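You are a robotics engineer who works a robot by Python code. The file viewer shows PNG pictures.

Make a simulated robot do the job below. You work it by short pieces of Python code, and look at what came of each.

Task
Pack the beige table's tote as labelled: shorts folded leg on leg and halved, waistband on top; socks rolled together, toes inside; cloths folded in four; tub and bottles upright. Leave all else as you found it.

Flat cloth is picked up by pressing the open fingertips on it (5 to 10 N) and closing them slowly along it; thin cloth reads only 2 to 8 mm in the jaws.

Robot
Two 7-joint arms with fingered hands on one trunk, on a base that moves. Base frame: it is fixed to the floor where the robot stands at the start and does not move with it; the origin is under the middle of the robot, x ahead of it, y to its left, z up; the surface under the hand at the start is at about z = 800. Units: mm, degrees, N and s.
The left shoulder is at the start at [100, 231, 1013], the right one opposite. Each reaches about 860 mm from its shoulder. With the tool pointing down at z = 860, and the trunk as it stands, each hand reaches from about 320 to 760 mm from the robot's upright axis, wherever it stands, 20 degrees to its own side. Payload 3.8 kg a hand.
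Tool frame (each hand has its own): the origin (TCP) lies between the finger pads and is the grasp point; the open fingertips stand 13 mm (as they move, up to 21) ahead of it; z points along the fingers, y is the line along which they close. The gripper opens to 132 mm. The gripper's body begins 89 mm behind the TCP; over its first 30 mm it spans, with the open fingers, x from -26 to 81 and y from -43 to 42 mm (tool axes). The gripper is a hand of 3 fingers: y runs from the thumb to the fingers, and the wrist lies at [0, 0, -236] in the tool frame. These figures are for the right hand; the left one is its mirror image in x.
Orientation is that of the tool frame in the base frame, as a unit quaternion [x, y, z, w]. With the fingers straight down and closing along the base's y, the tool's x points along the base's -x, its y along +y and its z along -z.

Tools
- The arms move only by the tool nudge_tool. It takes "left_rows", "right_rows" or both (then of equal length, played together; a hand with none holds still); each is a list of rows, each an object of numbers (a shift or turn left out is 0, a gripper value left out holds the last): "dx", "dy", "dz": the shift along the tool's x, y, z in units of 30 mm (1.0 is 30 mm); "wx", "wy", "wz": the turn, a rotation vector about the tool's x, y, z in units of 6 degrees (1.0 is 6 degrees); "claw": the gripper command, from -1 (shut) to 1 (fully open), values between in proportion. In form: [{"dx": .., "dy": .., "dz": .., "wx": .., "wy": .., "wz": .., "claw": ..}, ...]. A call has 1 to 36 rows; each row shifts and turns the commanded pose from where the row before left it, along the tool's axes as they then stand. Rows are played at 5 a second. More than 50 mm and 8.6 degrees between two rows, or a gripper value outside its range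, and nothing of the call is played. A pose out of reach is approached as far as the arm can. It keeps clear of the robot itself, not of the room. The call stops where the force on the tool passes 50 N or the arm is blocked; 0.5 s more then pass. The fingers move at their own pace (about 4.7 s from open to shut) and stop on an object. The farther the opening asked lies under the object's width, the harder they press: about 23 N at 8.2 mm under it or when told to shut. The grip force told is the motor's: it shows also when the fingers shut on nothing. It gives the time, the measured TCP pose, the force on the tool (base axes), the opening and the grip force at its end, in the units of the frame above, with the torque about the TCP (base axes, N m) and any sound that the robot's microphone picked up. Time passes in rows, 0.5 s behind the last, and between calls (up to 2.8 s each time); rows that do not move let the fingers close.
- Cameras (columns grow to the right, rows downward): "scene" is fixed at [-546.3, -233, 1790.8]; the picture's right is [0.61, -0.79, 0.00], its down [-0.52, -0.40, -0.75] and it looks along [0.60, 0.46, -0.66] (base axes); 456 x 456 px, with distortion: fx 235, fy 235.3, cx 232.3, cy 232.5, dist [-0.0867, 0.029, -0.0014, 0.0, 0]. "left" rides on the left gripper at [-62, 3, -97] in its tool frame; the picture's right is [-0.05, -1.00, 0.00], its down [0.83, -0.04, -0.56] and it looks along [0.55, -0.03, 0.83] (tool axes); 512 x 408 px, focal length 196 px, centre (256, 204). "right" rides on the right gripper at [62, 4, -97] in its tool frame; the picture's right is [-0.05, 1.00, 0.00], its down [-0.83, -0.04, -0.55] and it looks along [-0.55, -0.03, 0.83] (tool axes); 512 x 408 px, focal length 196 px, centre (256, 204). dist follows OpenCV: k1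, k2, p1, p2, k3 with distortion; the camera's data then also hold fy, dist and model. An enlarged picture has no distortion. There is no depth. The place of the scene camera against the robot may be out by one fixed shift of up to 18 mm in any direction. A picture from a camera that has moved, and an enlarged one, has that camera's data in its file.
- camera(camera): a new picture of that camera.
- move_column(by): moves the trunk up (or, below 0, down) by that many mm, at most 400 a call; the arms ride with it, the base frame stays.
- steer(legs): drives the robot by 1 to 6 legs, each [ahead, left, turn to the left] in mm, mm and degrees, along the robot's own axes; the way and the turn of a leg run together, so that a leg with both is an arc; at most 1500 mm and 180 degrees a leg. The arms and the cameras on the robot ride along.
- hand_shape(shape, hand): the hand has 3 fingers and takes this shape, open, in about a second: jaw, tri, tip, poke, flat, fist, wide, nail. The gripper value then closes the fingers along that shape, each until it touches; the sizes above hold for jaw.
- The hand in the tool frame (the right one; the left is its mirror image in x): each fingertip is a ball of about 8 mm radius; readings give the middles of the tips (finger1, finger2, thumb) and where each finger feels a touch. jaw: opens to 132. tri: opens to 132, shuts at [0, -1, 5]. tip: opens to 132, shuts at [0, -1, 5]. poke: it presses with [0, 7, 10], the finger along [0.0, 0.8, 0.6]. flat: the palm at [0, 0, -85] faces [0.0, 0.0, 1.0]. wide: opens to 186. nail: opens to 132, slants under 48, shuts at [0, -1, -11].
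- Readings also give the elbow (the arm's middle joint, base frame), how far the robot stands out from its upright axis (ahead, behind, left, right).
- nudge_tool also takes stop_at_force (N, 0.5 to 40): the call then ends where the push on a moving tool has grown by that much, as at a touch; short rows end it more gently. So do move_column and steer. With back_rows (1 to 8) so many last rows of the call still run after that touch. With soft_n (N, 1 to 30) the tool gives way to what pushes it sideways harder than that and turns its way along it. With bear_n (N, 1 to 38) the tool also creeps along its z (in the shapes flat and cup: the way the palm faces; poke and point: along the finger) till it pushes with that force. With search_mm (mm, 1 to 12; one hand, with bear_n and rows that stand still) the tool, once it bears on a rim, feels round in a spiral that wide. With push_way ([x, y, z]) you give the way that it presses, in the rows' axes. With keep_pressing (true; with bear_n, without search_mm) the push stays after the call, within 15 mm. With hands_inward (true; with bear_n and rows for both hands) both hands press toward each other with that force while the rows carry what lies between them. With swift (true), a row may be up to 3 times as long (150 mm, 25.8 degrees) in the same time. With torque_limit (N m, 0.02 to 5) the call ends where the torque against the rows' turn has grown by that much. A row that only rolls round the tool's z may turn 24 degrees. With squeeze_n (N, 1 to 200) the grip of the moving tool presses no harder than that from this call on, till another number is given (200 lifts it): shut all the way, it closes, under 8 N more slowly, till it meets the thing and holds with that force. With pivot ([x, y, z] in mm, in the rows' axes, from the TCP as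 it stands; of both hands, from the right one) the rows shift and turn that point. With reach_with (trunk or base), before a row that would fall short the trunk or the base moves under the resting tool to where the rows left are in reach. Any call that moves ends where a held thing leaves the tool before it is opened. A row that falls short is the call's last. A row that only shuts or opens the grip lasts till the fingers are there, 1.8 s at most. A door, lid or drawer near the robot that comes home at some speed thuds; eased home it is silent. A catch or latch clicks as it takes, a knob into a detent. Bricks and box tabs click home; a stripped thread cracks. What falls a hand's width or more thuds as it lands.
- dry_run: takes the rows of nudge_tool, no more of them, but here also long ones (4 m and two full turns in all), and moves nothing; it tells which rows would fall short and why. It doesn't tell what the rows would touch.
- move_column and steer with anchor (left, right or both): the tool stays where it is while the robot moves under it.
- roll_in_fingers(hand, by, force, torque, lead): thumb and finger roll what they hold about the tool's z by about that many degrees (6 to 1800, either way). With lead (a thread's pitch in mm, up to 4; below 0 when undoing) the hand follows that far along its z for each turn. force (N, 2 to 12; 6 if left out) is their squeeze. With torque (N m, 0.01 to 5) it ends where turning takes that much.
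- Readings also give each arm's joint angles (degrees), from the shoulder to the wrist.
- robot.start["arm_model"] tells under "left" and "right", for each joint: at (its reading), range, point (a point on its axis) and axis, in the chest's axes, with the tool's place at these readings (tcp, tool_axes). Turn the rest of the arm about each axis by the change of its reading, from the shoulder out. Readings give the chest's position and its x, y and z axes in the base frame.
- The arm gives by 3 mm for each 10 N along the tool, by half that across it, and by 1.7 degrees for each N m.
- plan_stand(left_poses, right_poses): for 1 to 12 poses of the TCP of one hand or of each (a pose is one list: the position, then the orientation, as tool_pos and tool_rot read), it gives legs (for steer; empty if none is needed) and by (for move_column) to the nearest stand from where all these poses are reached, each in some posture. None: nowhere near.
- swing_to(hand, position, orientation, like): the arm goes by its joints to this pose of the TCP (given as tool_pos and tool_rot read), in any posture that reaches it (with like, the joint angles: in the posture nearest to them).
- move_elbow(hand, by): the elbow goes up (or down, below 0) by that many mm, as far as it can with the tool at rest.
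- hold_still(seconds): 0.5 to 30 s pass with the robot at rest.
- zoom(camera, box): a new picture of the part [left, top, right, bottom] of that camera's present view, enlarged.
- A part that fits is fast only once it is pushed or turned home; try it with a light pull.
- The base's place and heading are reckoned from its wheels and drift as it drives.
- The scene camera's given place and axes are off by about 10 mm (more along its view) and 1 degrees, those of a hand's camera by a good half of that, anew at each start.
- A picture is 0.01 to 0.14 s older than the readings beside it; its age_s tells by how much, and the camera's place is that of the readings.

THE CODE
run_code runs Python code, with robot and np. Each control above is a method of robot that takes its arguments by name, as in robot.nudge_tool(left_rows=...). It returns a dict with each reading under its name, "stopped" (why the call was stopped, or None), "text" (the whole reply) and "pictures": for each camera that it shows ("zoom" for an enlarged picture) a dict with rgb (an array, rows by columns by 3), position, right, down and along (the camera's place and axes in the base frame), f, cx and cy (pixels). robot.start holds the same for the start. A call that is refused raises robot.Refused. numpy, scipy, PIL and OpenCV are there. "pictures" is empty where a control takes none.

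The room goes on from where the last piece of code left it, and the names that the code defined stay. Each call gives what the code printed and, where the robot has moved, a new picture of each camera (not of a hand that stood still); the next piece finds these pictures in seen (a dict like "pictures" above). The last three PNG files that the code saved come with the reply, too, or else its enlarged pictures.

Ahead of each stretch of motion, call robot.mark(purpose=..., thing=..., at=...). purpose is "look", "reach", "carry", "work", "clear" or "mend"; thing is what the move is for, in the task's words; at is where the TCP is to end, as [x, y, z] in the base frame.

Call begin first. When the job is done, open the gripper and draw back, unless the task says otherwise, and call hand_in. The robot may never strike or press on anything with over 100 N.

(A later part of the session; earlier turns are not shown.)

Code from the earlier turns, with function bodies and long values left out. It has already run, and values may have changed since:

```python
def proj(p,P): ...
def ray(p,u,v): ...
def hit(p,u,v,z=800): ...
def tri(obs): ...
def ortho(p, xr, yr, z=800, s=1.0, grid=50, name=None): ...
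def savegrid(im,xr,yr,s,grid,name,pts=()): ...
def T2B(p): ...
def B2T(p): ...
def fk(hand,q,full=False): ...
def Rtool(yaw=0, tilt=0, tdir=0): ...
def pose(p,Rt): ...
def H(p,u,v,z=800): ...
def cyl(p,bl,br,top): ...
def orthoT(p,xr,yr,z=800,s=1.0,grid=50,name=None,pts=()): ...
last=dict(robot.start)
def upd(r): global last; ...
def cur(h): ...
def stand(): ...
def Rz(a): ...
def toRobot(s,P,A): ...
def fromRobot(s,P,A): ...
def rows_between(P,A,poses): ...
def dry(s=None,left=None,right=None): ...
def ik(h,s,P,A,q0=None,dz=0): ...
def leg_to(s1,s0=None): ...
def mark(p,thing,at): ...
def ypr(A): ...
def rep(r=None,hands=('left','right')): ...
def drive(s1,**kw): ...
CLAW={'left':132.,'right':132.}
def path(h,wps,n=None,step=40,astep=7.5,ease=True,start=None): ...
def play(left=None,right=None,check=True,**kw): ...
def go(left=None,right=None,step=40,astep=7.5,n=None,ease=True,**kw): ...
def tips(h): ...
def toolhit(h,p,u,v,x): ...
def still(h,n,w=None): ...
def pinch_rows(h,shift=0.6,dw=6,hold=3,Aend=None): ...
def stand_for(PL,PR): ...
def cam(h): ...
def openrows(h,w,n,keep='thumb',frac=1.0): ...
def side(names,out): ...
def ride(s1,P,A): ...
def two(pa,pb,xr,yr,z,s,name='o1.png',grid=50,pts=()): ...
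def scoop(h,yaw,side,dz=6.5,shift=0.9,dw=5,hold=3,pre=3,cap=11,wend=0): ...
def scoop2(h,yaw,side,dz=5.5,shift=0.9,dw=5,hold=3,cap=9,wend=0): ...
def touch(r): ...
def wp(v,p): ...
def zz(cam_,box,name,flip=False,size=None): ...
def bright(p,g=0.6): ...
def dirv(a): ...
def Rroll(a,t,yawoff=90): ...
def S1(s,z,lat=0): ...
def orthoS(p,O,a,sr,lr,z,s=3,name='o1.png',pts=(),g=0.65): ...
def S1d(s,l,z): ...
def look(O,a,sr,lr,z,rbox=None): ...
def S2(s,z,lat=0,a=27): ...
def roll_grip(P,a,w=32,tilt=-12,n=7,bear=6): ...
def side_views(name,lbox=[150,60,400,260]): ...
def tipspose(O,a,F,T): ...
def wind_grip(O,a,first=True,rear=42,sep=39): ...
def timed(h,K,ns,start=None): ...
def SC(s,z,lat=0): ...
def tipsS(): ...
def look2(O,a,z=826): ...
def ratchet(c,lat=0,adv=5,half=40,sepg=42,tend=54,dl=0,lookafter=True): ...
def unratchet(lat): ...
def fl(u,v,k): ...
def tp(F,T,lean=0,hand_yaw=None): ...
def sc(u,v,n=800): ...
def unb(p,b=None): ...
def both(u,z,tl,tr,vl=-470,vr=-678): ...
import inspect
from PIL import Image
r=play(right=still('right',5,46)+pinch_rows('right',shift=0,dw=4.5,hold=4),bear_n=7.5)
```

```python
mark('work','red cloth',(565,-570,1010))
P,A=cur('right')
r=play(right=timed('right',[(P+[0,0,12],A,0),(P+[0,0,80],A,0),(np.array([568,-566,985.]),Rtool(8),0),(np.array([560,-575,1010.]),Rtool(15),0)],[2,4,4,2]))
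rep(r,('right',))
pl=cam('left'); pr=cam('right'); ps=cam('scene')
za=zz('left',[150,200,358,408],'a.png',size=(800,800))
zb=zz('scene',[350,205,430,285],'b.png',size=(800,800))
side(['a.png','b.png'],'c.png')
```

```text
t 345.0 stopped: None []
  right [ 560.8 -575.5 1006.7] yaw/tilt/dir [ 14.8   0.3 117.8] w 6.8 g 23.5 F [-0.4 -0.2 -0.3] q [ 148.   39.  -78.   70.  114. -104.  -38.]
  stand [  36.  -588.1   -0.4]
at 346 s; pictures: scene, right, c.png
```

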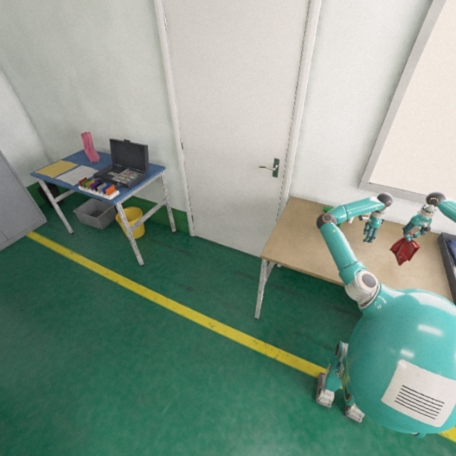

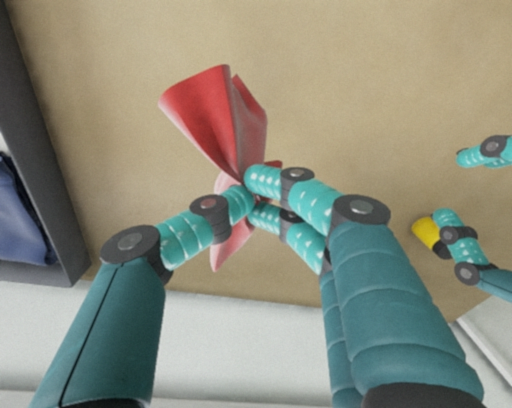

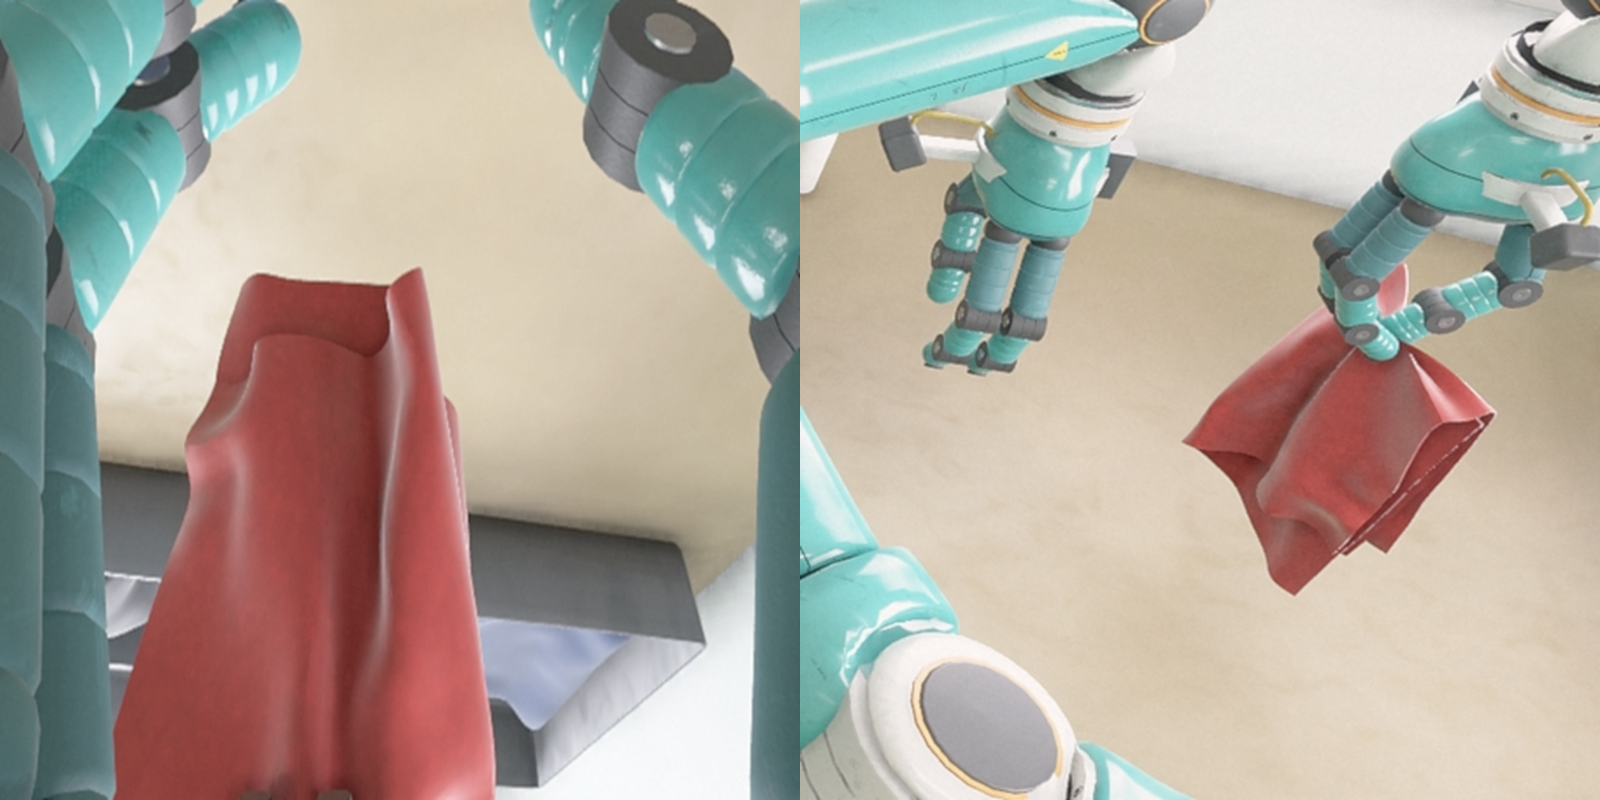

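```python
zb=zz('right',[120,50,350,280],'b.png',flip=True,size=(800,800))
za=zz('scene',[380,225,428,273],'a.png',size=(800,800))
side(['a.png','b.png'],'c.png')
s1=(50,-960,0)
print(leg_to(s1))
for h in ('left','right'): print(ride(s1,*cur(h))[0])
```

```text
[15.347084042173305, -371.89223960439386, 0.40000000000000036]
[534.3 -10.7 950.1]
[ 549.4 -207.1 1006.7]
at 346 s; pictures: c.png
```

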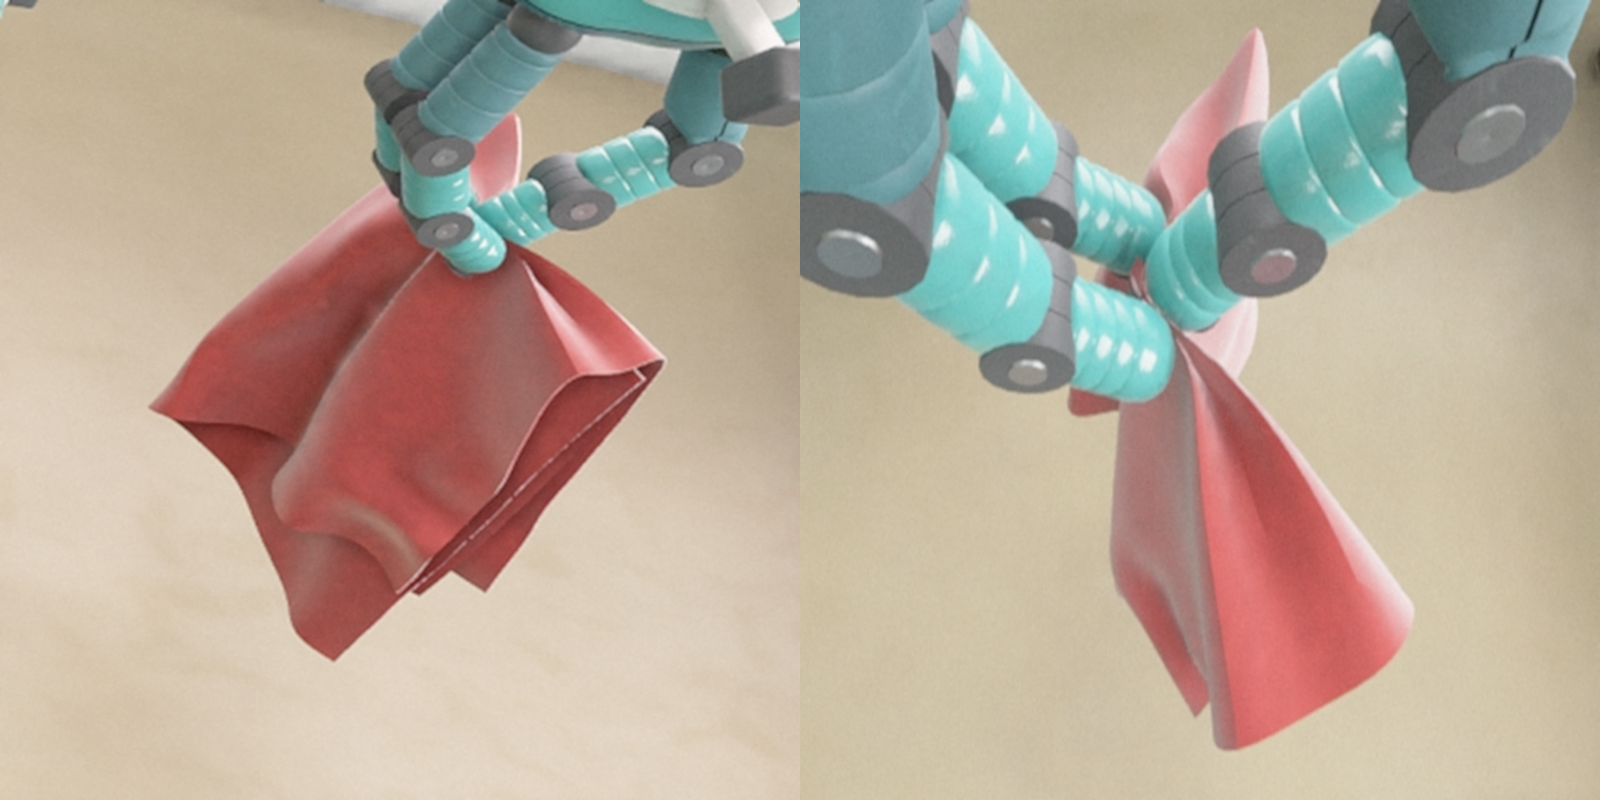

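```python
for P,A in [((370,-780,1035),Rtool(90)),((380,-780,1035),Rtool(90,10,0)),((400,-780,1035),Rtool(90))]:
    print(dry(None,right=[(np.array([500,-650,1035.]),Rtool(45)),(np.array(P,float),A)])[:300])
for s in [(20,-960,0),(0,-960,0)]:
    print(dry(s,right=[(np.array([370,-1152,1030.]),Rtool(90)),(np.array([335,-1152,955.]),Rtool(90)),(np.array([400,-1152,900.]),Rtool(90,20,180)),(np.array([460,-1152,835.]),Rtool(90,35,180))])[:200])
```

```text
every row is in reach
right fingertips at the last pose, as now bent (base frame): [[525.0, -696.0, 1033.0], [521.0, -673.0, 1033.0], [534.0, -682.0, 1035.0]]
every row is in reach
right fingertips at the last pose, as now bent (base frame): [[535.0, -694.0, 1032.0], [531.0, -671.0, 1032.0], [544.0, -680.0, 1036.0]]
every row is in reach
right fingertips at the last pose, as now bent (base frame): [[554.0, -690.0, 1033.0], [550.0, -666.0, 1033.0], [564.0, -676.0, 1035.0]]
every row is in reach
right fingertips at the last pose, as now bent (base frame): [[627.0, -678.0, 837.0], [623.0, -654.0, 836.0], [635.0, -664.0, 831.0]]
every row is in reach
right fingertips at the last pose, as now bent (base frame): [[646.0, -673.0, 837.0], [642.0, -650.0, 836.0], [655.0, -659.0, 831.0]]
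at 346 s; pictures: scene
```

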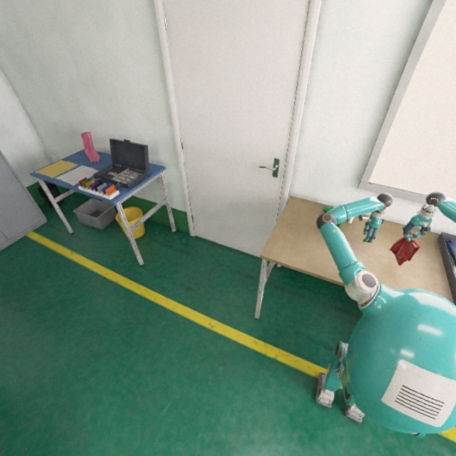

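```python
mark('carry','red cloth',(365,-1152,1040))
r=go(right=[((490,-660,1040),Rtool(48),0),((381,-790,1040),Rtool(89.6),0)],step=30,astep=7)
r=drive((20,-950,0)); rep(r)
pl=cam('left'); pr=cam('right')
orthoT(pr,(280,620),(-1300,-980),z=867,s=2.5,grid=20,name='a.png')
Image.fromarray(pr['rgb']).resize((1024,816)).save('b.png')
za=zz('left',[150,250,308,408],'c.png',size=(800,800))
```

```text
t 352.9 stopped: None []
  left [ 529.5 -734.3  949.9] yaw/tilt/dir [100.4   0.1  44. ] w 40.6 g 0.1 F [ 0.  -0.1  0. ] q [129.  74. -66. 100. -72. 106.  70.]
  right [  367.2 -1146.   1040.3] yaw/tilt/dir [  89.7    0.4 -122.9] w 6.0 g 22.7 F [-0.3 -0.2 -0.4] q [ 144.   83.  -59.  120.  133. -112.  -99.]
  stand [  22.5 -941.3   -0.1]
at 354 s; pictures: scene, right, left, a.png, b.png, c.png
```

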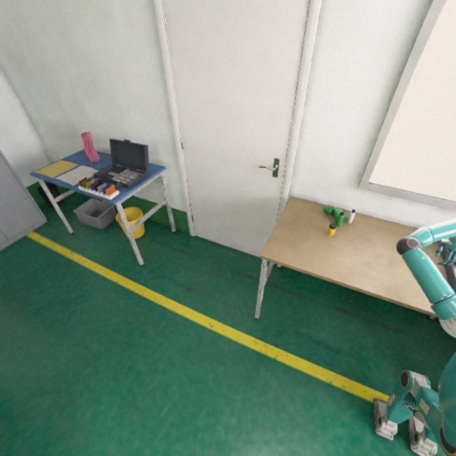

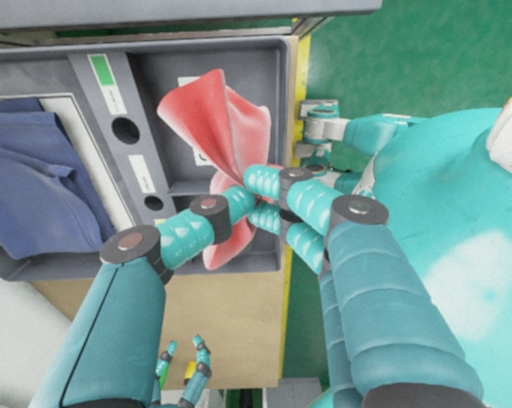

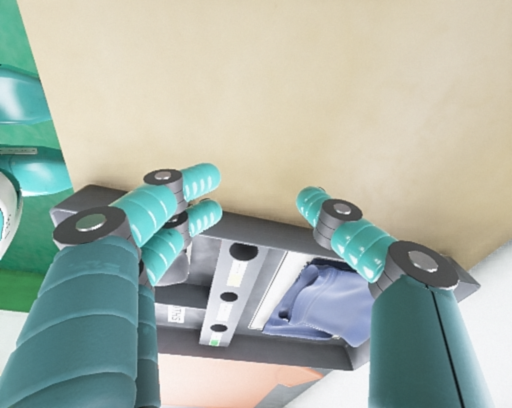

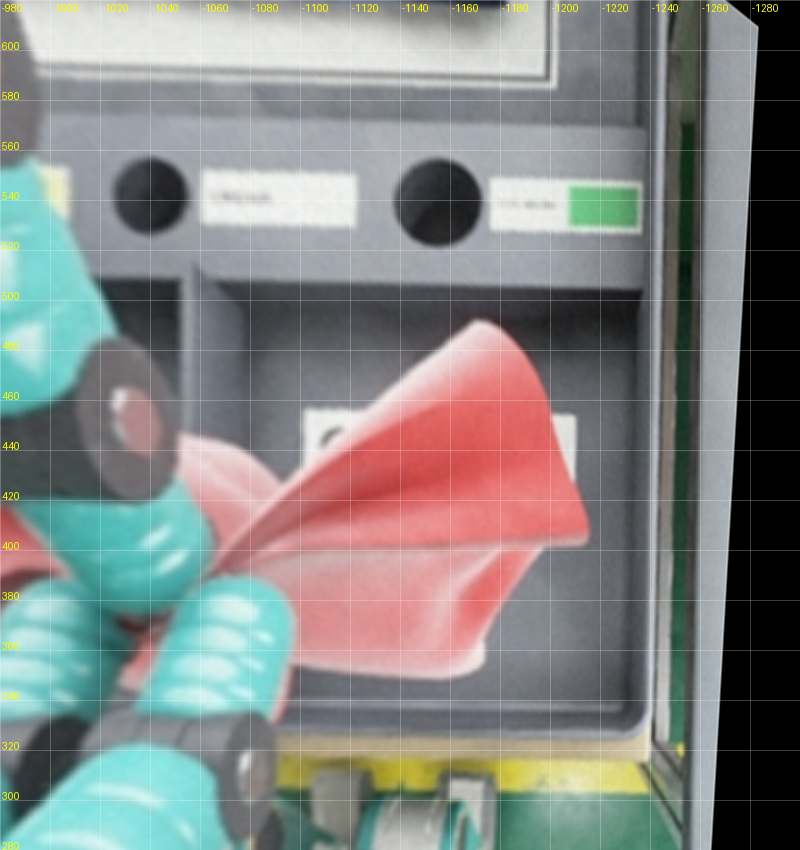

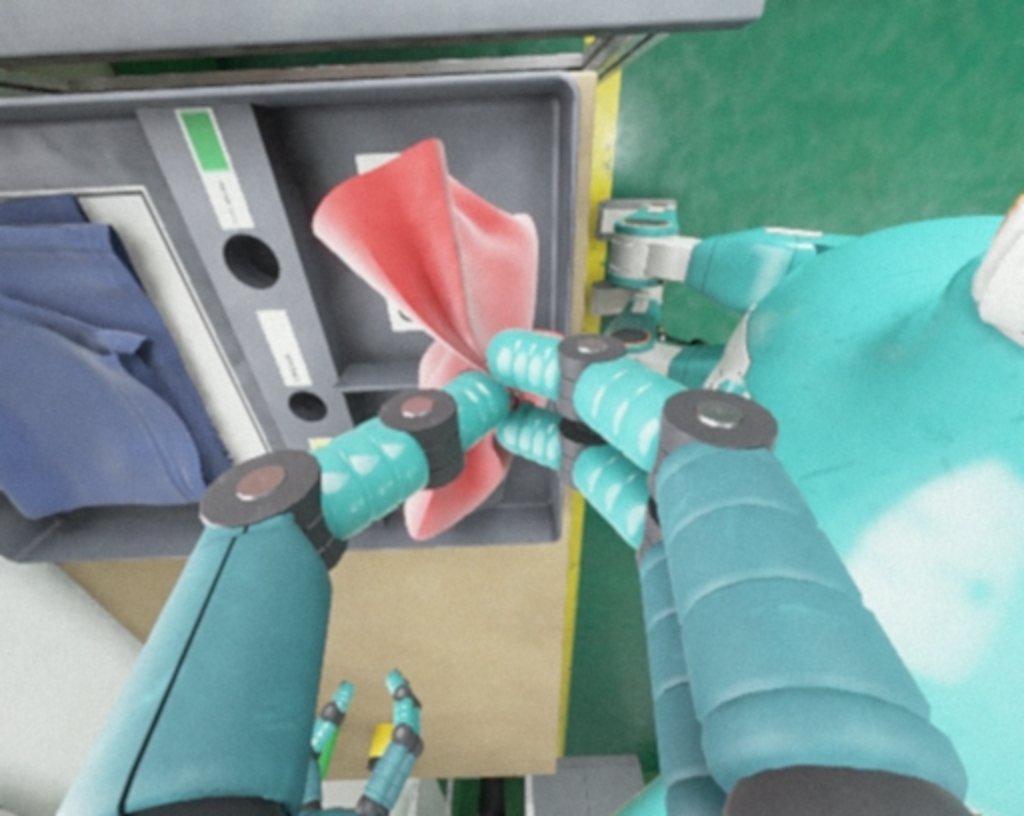

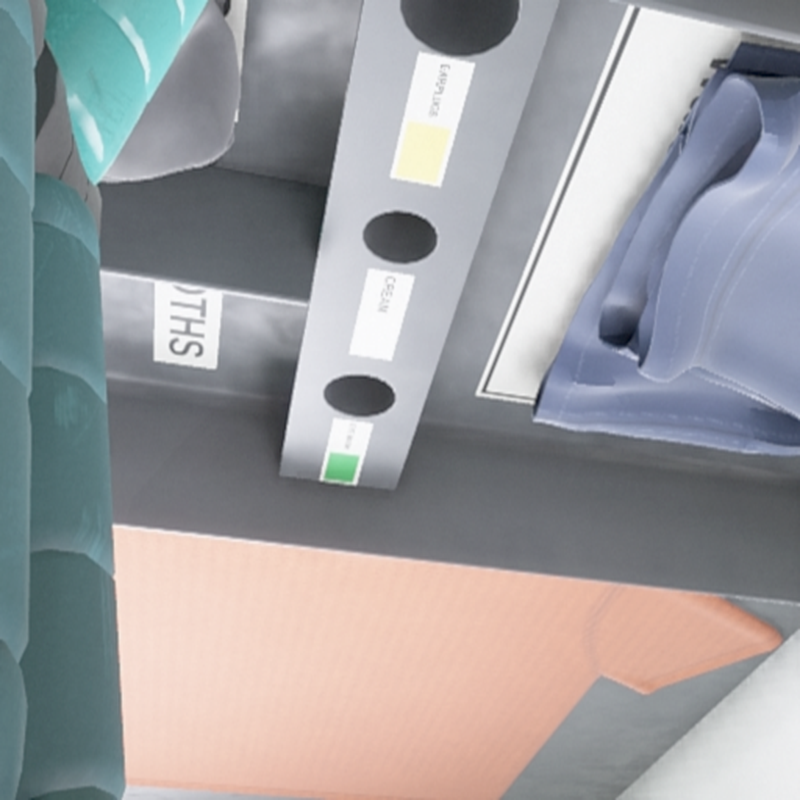

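```python
mark('carry','red cloth',(478,-1143,832))
r=go(right=[((352,-1143,985),Rtool(89),0),((354,-1143,958),Rtool(89),0),((385,-1143,932),Rtool(89,6,180),0),((425,-1143,897),Rtool(89,14,180),0)],step=16)
rep(r,('right',))
pl=cam('left'); pr=cam('right')
zb=zz('right',[130,20,430,320],'b.png',flip=True,size=(800,800))
za=zz('left',[120,250,240,370],'a.png',size=(800,800))
side(['a.png','b.png'],'c.png')
```

```text
t 357.2 stopped: None []
  right [  424.9 -1143.9   896.6] yaw/tilt/dir [ 88.9  14.  179. ] w 6.0 g 23.3 F [-0.4 -0.1 -0.1] q [ 124.   79.  -68.  116.  121. -102. -110.]
  stand [  22.4 -941.6   -0.1]
at 357 s; pictures: scene, right, c.png
```

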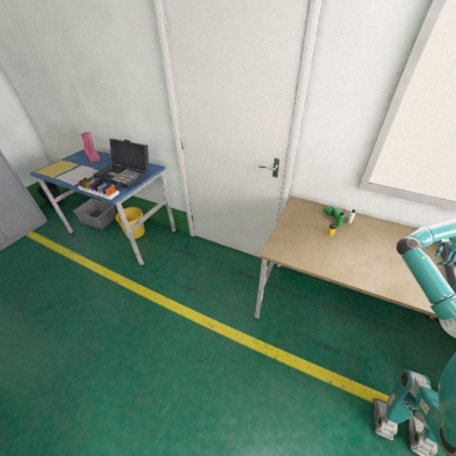

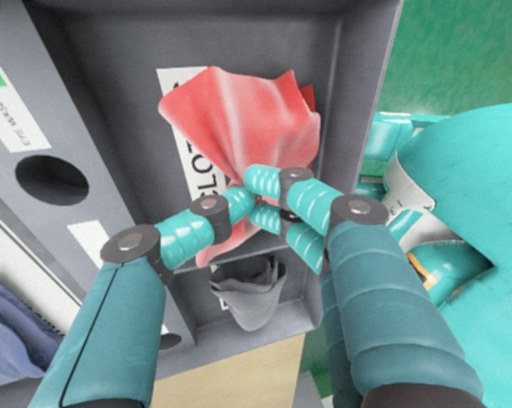

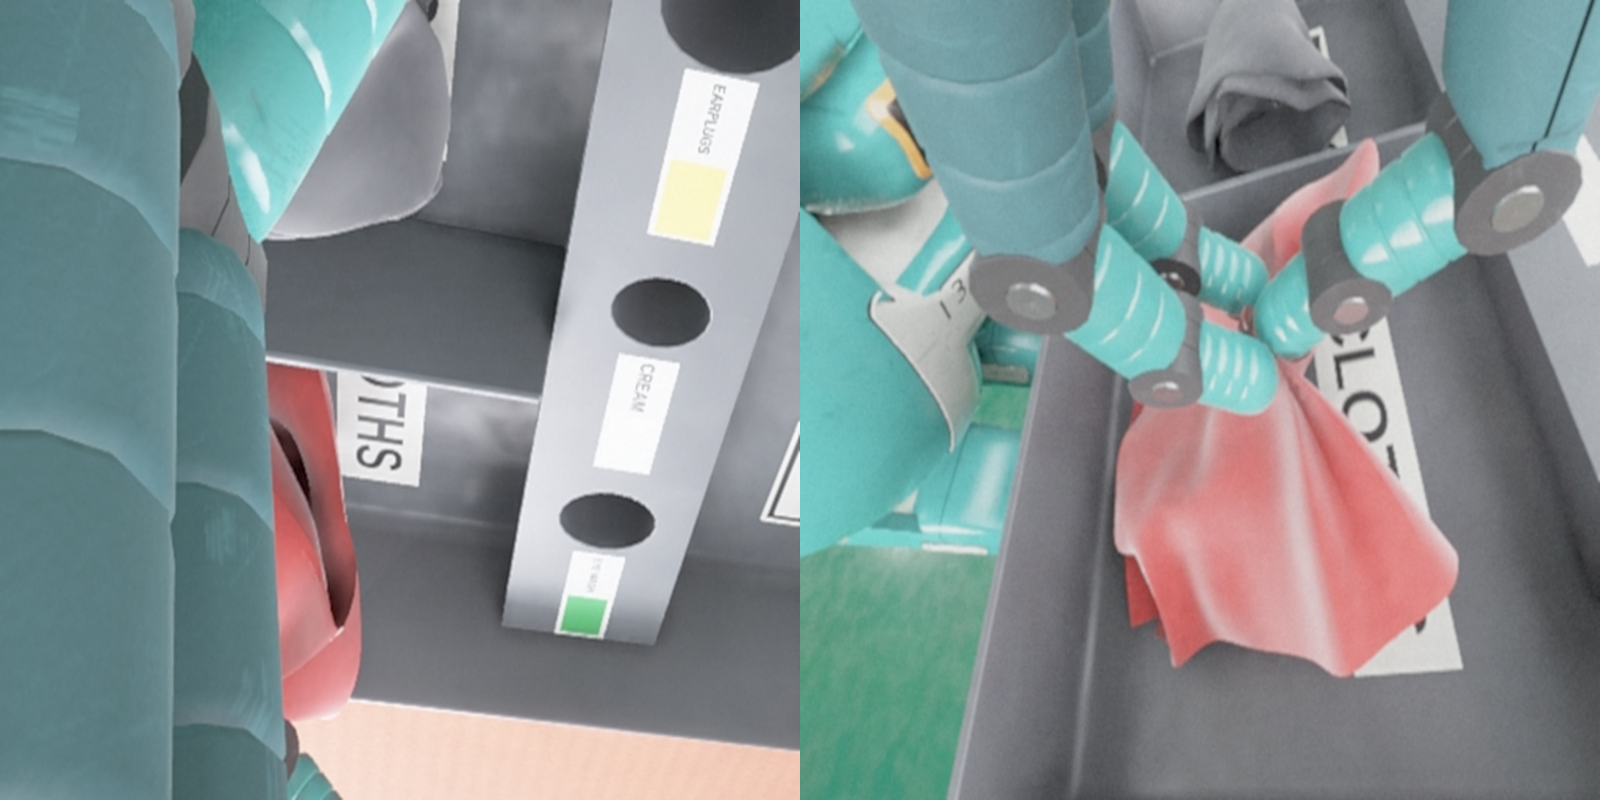

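```python
print(B2T(H(pr,313,86,809)),B2T(H(pr,291,69,815)))
r=go(right=[((455,-1143,868),Rtool(89,19,180),0),((472,-1143,845),Rtool(89,22,180),0),((479,-1143,833),Rtool(89,22,180),0)],step=14)
rep(r,('right',))
pl=cam('left'); pr=cam('right')
zb=zz('right',[110,0,470,360],'b.png',flip=True,size=(800,800))
za=zz('left',[140,260,250,370],'a.png',size=(800,800))
side(['a.png','b.png'],'c.png')
```

```text
[   85.5 -1238.6   809. ] [  105.6 -1257.1   815. ]
t 359.3 stopped: None []
  right [  479.1 -1142.9   833. ] yaw/tilt/dir [  88.9   22.1 -179. ] w 6.0 g 23.2 F [-0.2 -0.2 -0.1] q [ 118.   70.  -74.   99.  116. -103. -120.]
  stand [  22.4 -941.6   -0.1]
at 359 s; pictures: scene, right, c.png
```

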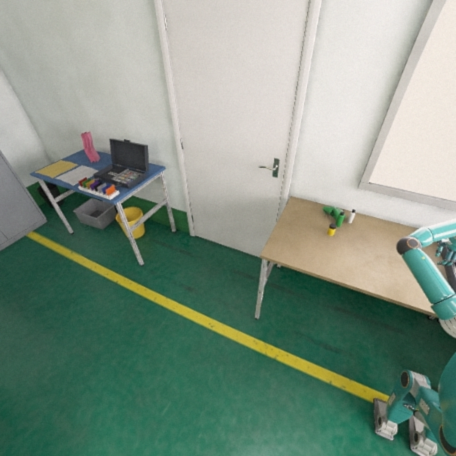

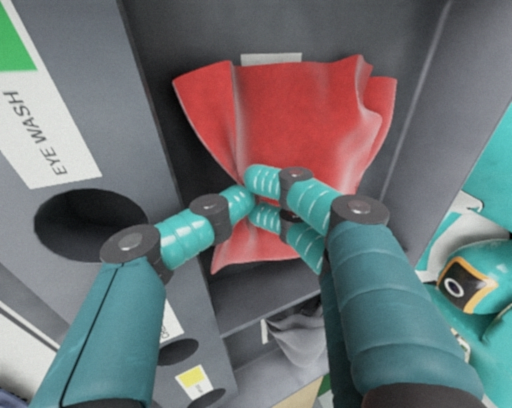

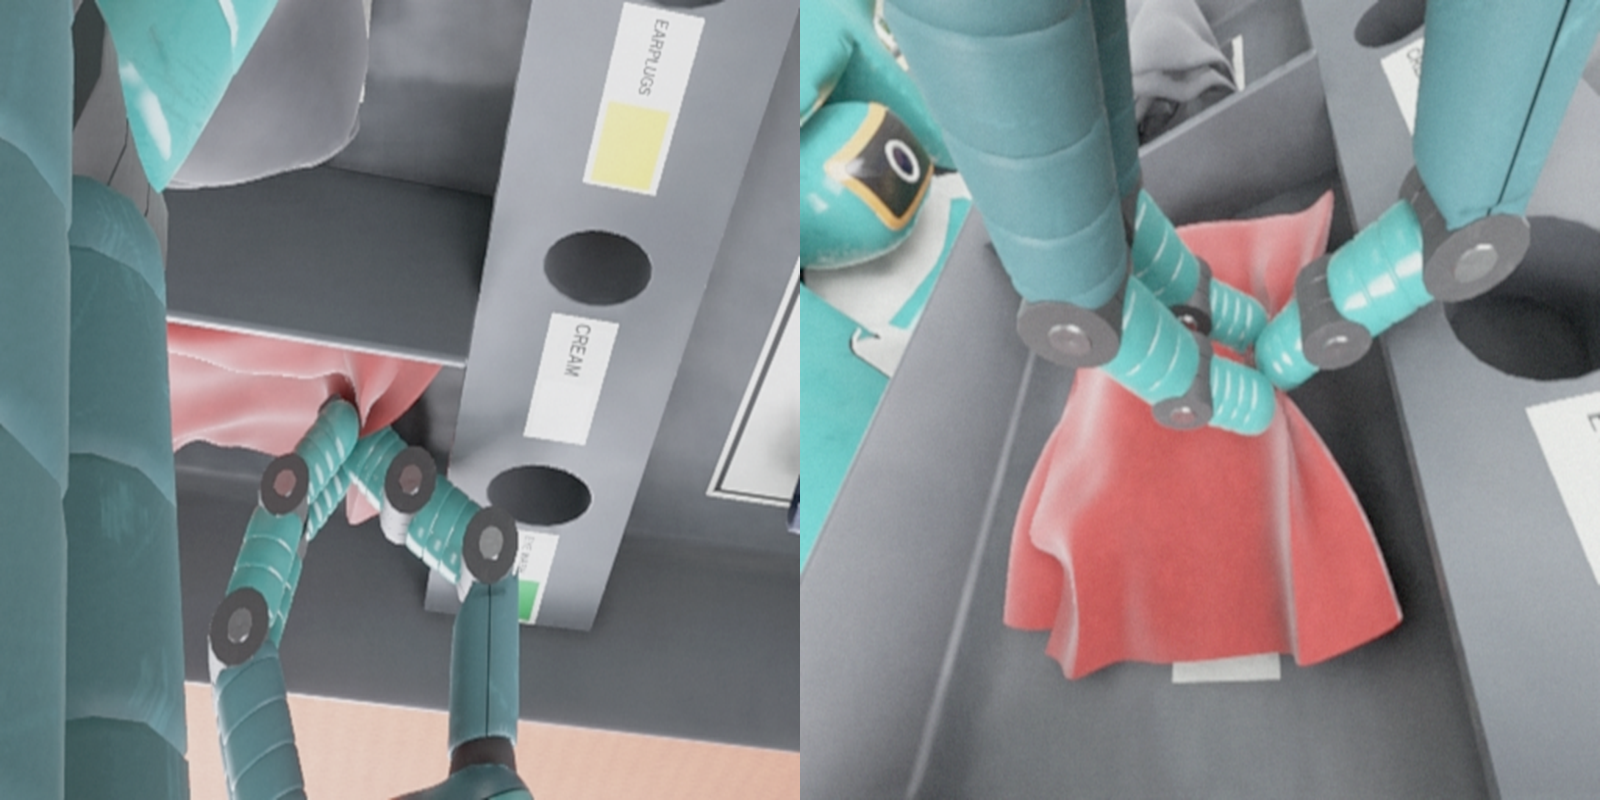

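```python
mark('clear','red cloth',(470,-1143,960))
rows=timed('right',[(np.array([481,-1143,833.]),Rtool(89,20,180),12),(np.array([488,-1143,837.]),Rtool(89,14,180),26),(np.array([490,-1143,845.]),Rtool(89,10,180),30)],[3,3,2])
rows+=timed('right',[(np.array([490,-1143,870.]),Rtool(89,8,180),30),(np.array([450,-1135,970.]),Rtool(89),44)],[2,4],start=rows[-1])
r=play(right=rows); rep(r,('right',))
pl=cam('left'); pr=cam('right')
zb=zz('right',[170,40,400,270],'b.png',flip=True,size=(800,800))
za=zz('left',[130,265,230,365],'a.png',size=(800,800))
side(['a.png','b.png'],'c.png')
orthoT(zb,(320,540),(-1250,-1030),z=812,s=3.5,grid=20,name='d.png')
```

```text
t 362.6 stopped: None []
  right [  449.9 -1135.2   970.2] yaw/tilt/dir [  88.8    0.1 -141.7] w 43.6 g 0.0 F [ 0.  -0.3 -0.3] q [ 133.   79.  -65.  115.  118. -105. -107.]
  stand [  22.4 -941.6   -0.1]
at 363 s; pictures: scene, right, c.png, d.png
```

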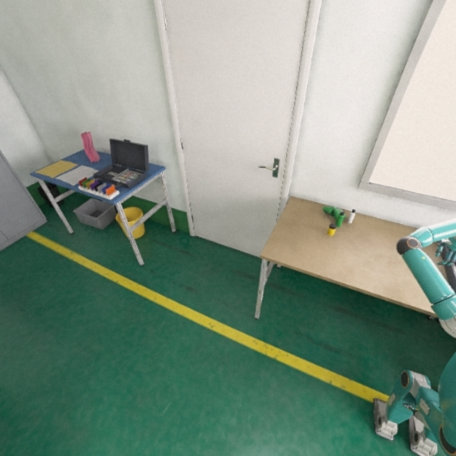

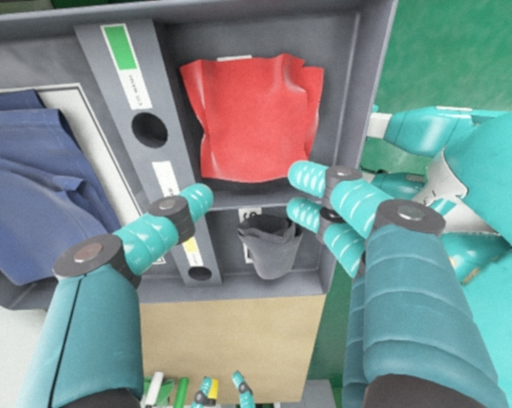

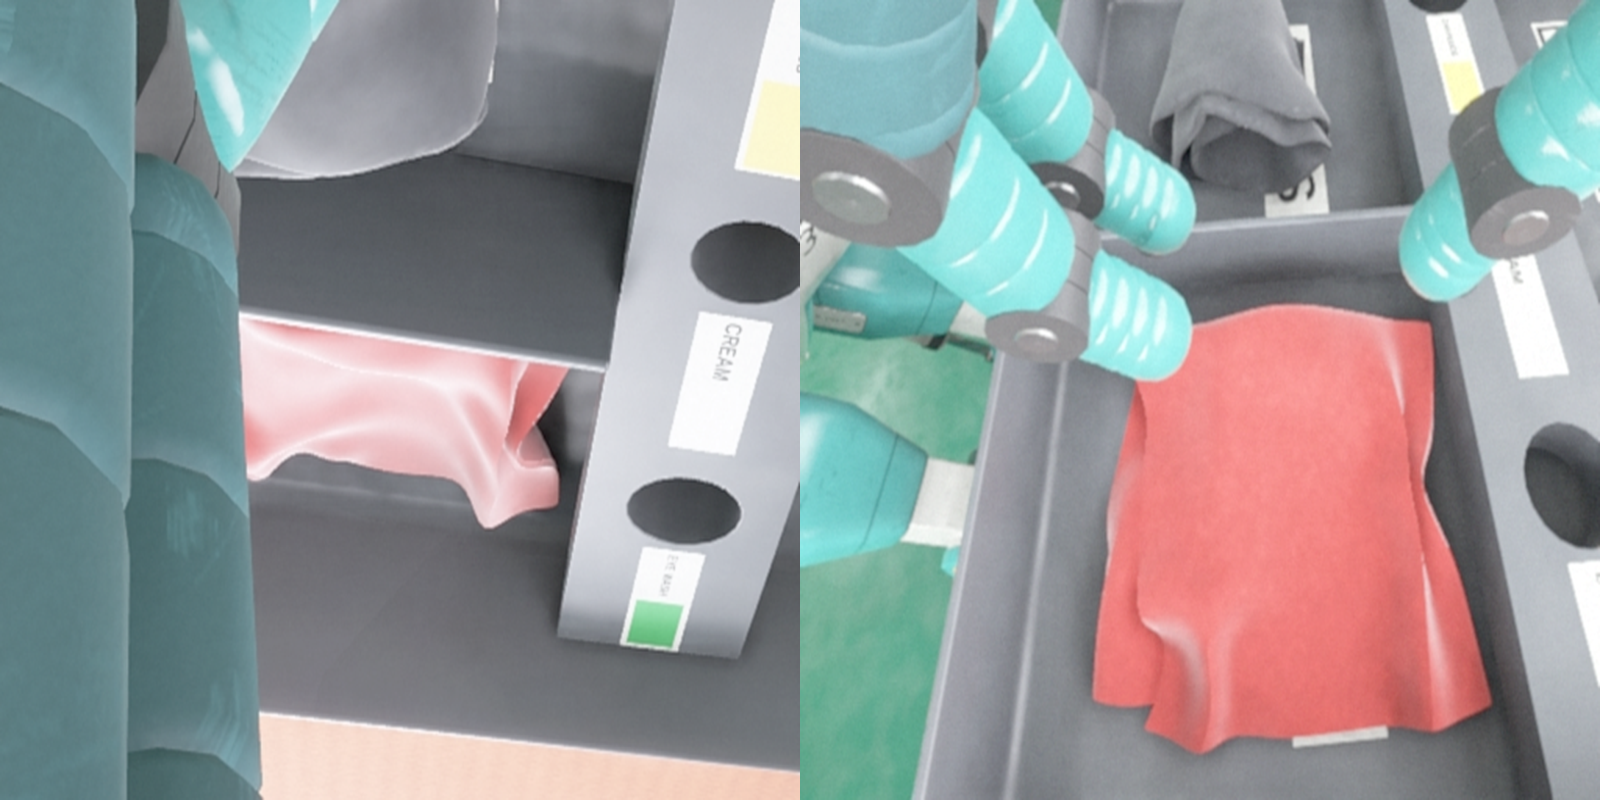

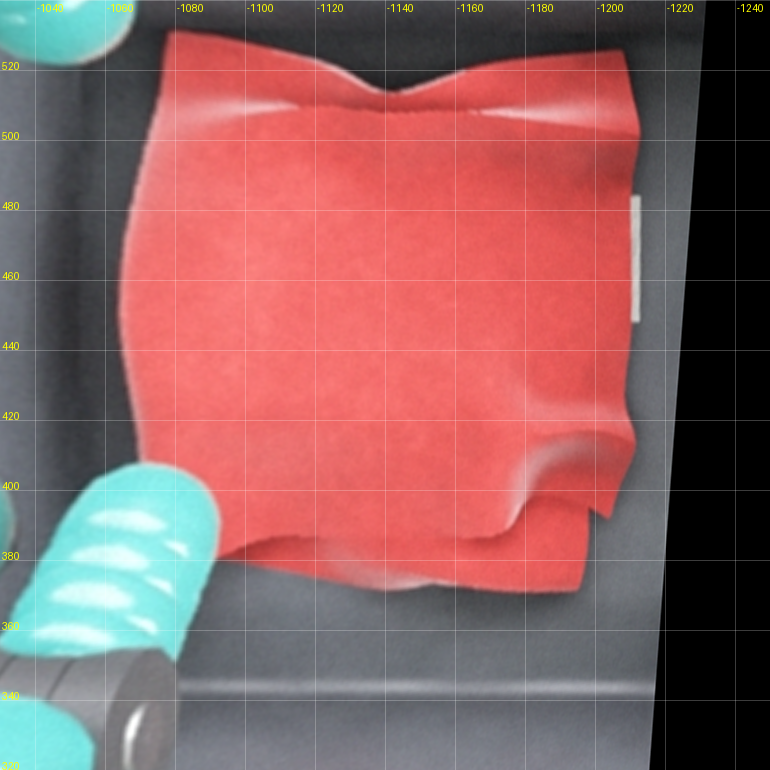

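```python
zs=zz('scene',[312,192,366,246],'a.png',size=(1000,1000))
zb=zz('right',[130,360,230,408],'b.png',flip=True,size=(1000,480))
orthoT(unb(zs),(620,1000),(-380,-80),z=812,s=2.6,grid=20,name='d.png')
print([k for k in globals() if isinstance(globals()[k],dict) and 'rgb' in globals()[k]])
```

```text
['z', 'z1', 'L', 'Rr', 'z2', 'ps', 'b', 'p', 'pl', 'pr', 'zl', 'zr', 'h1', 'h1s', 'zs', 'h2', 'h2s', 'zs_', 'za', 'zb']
at 363 s; pictures: a.png, b.png, d.png
```

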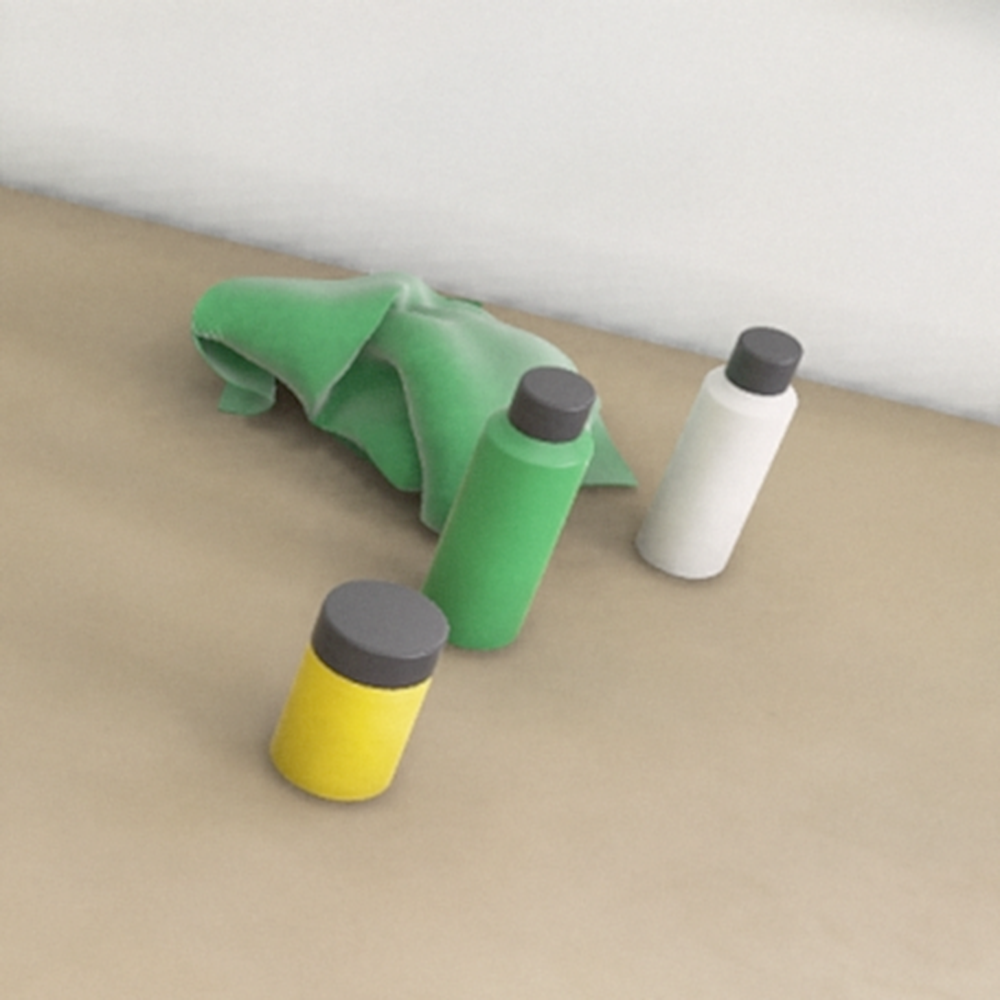

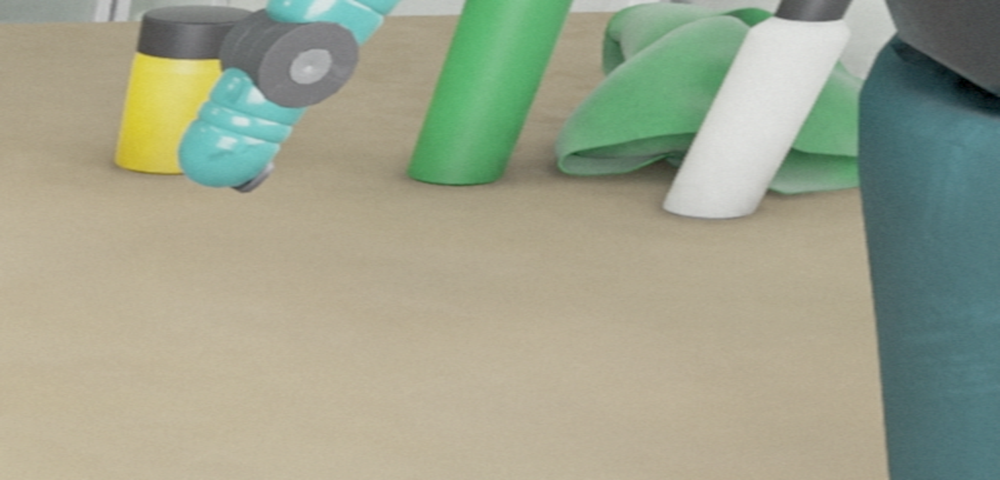

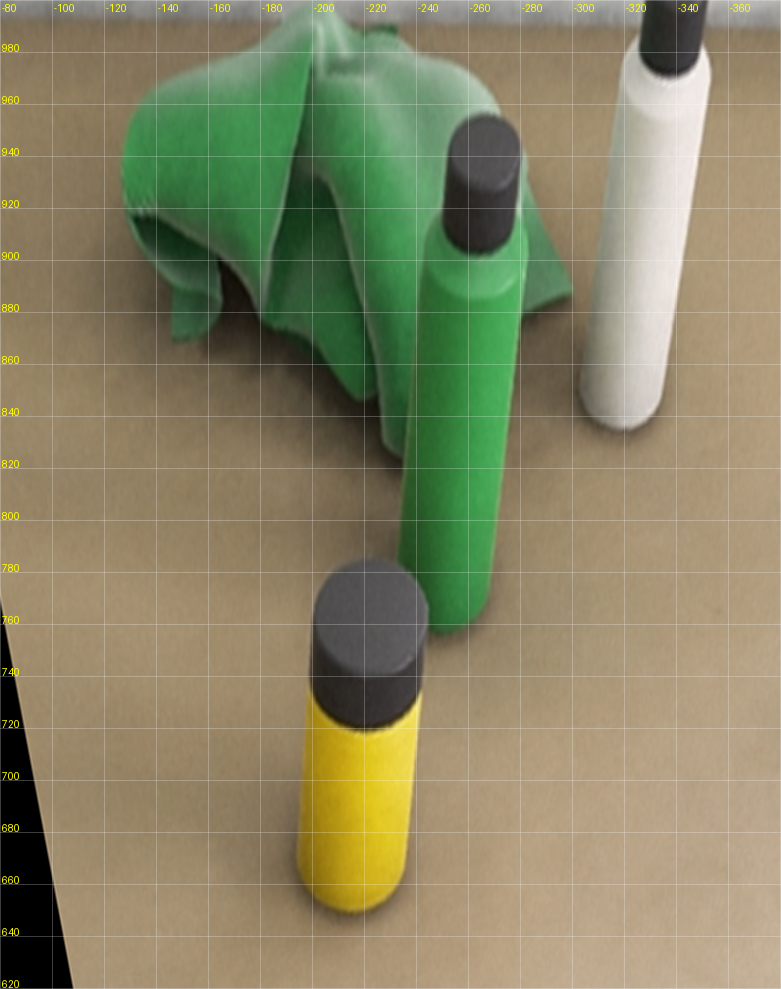

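```python
s1=(125,-190,-15)
print(dry(s1,left=[(np.array([780,-110,930.]),Rtool(150,15,0)),(np.array([860,-140,818.]),Rtool(150,8,0))]))
mark('reach','green cloth',(790,-110,935))
r=drive(s1); rep(r)
r=go(left=[((790,-110,935),Rtool(150,15,-10),44)],step=30); rep(r,('left',))
pl=cam('left'); pr=cam('right')
Image.fromarray(pl['rgb']).resize((1024,816)).save('a.png')
```

```text
every row is in reach
left fingertips at the last pose, as now bent (base frame): [[841.0, -562.0, 809.0], [865.0, -564.0, 812.0], [855.0, -504.0, 816.0]]
t 369.4 stopped: None []
  left [ 668.1 -135.1  949.9] yaw/tilt/dir [84.8  0.1 36.2] w 40.6 g 0.1 F [ 0.3 -0.4 -0.2] q [129.  74. -66. 100. -72. 106.  70.]
  right [ 483.9 -499.9  970.2] yaw/tilt/dir [ 73.2   0.3 165.5] w 43.8 g 0.1 F [-0.3  0.  -0.2] q [ 133.   79.  -65.  115.  118. -105. -107.]
  stand [ 118.8 -200.2  -15.4]
t 372.1 stopped: None []
  left [ 789.6 -109.8  935.5] yaw/tilt/dir [150.8  15.   -9.1] w 40.6 g 0.0 F [ 0.2  0.  -0.1] q [127.  76. -72.  90. -88.  94. 120.]
  stand [ 118.8 -200.3  -15.4]
at 372 s; pictures: scene, right, left, a.png
```

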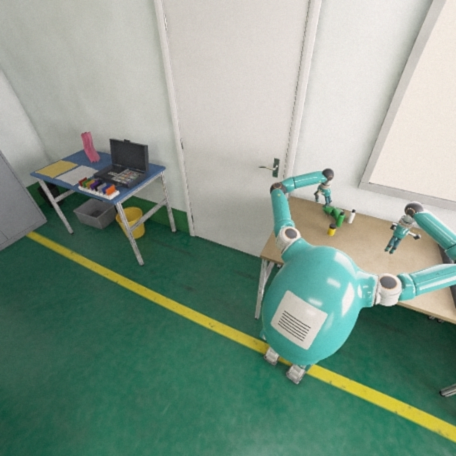

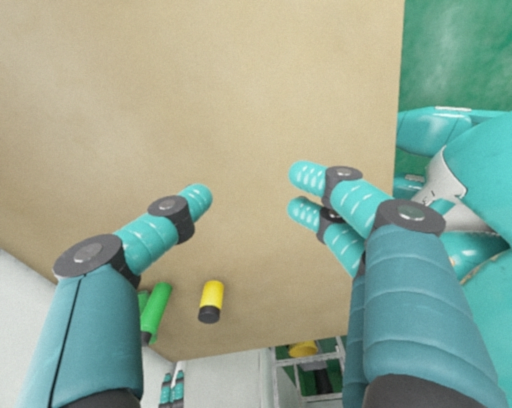

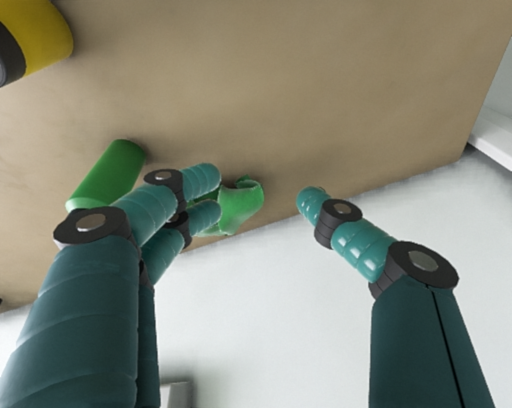

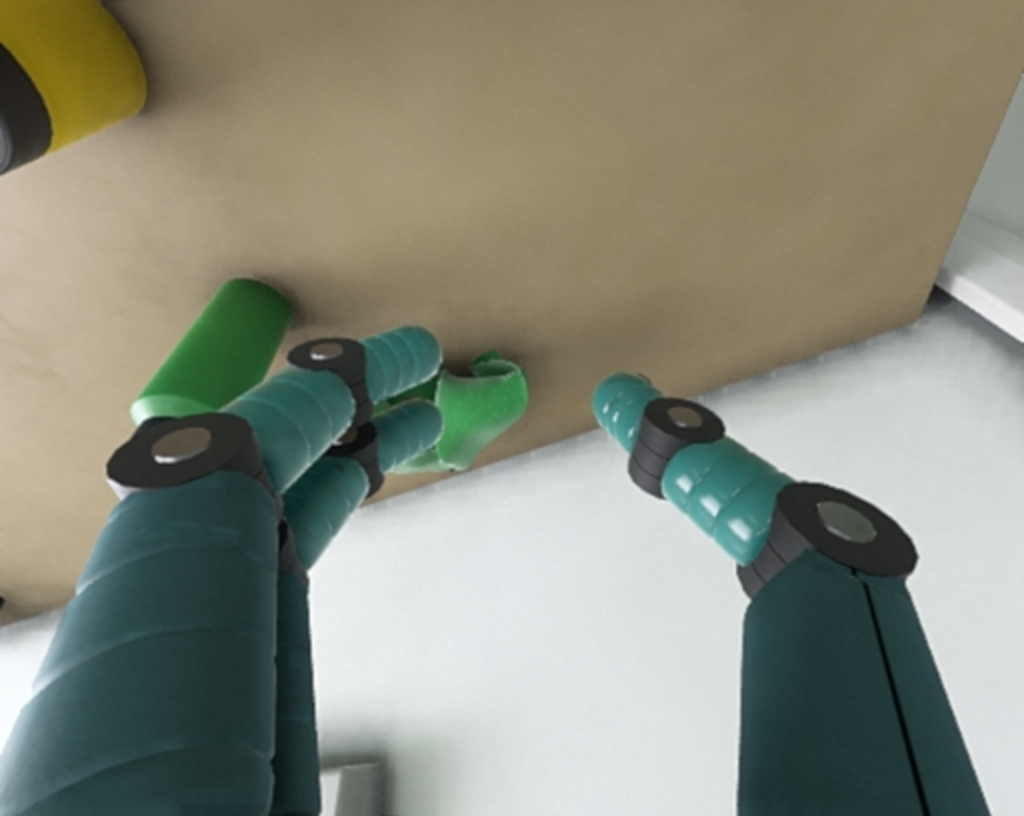

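```python
g1=zz('left',[195,160,275,240],'a.png',flip=True,size=(800,800))
gs=zz('scene',[318,200,348,230],'b.png',size=(800,800))
side(['a.png','b.png'],'c.png')
print(g1['rgb'].shape,gs['rgb'].shape)
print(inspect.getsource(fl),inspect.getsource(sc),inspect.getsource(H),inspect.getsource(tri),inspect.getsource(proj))
```

```text
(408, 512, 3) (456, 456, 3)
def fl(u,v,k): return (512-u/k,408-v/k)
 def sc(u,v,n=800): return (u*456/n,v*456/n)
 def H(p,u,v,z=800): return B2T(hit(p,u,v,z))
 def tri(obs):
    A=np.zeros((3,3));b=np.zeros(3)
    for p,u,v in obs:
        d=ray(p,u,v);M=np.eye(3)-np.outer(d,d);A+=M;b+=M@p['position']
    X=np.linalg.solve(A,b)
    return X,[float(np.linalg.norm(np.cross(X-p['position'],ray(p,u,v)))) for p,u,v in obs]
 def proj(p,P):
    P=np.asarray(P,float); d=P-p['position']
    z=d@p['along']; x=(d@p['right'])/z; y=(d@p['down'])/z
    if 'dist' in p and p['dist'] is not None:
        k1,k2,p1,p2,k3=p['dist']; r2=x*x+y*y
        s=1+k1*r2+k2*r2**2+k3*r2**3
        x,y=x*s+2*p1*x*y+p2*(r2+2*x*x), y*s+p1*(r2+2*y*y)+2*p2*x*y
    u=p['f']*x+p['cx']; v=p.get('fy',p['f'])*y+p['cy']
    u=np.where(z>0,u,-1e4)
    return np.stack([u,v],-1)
at 372 s; pictures: c.png
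```

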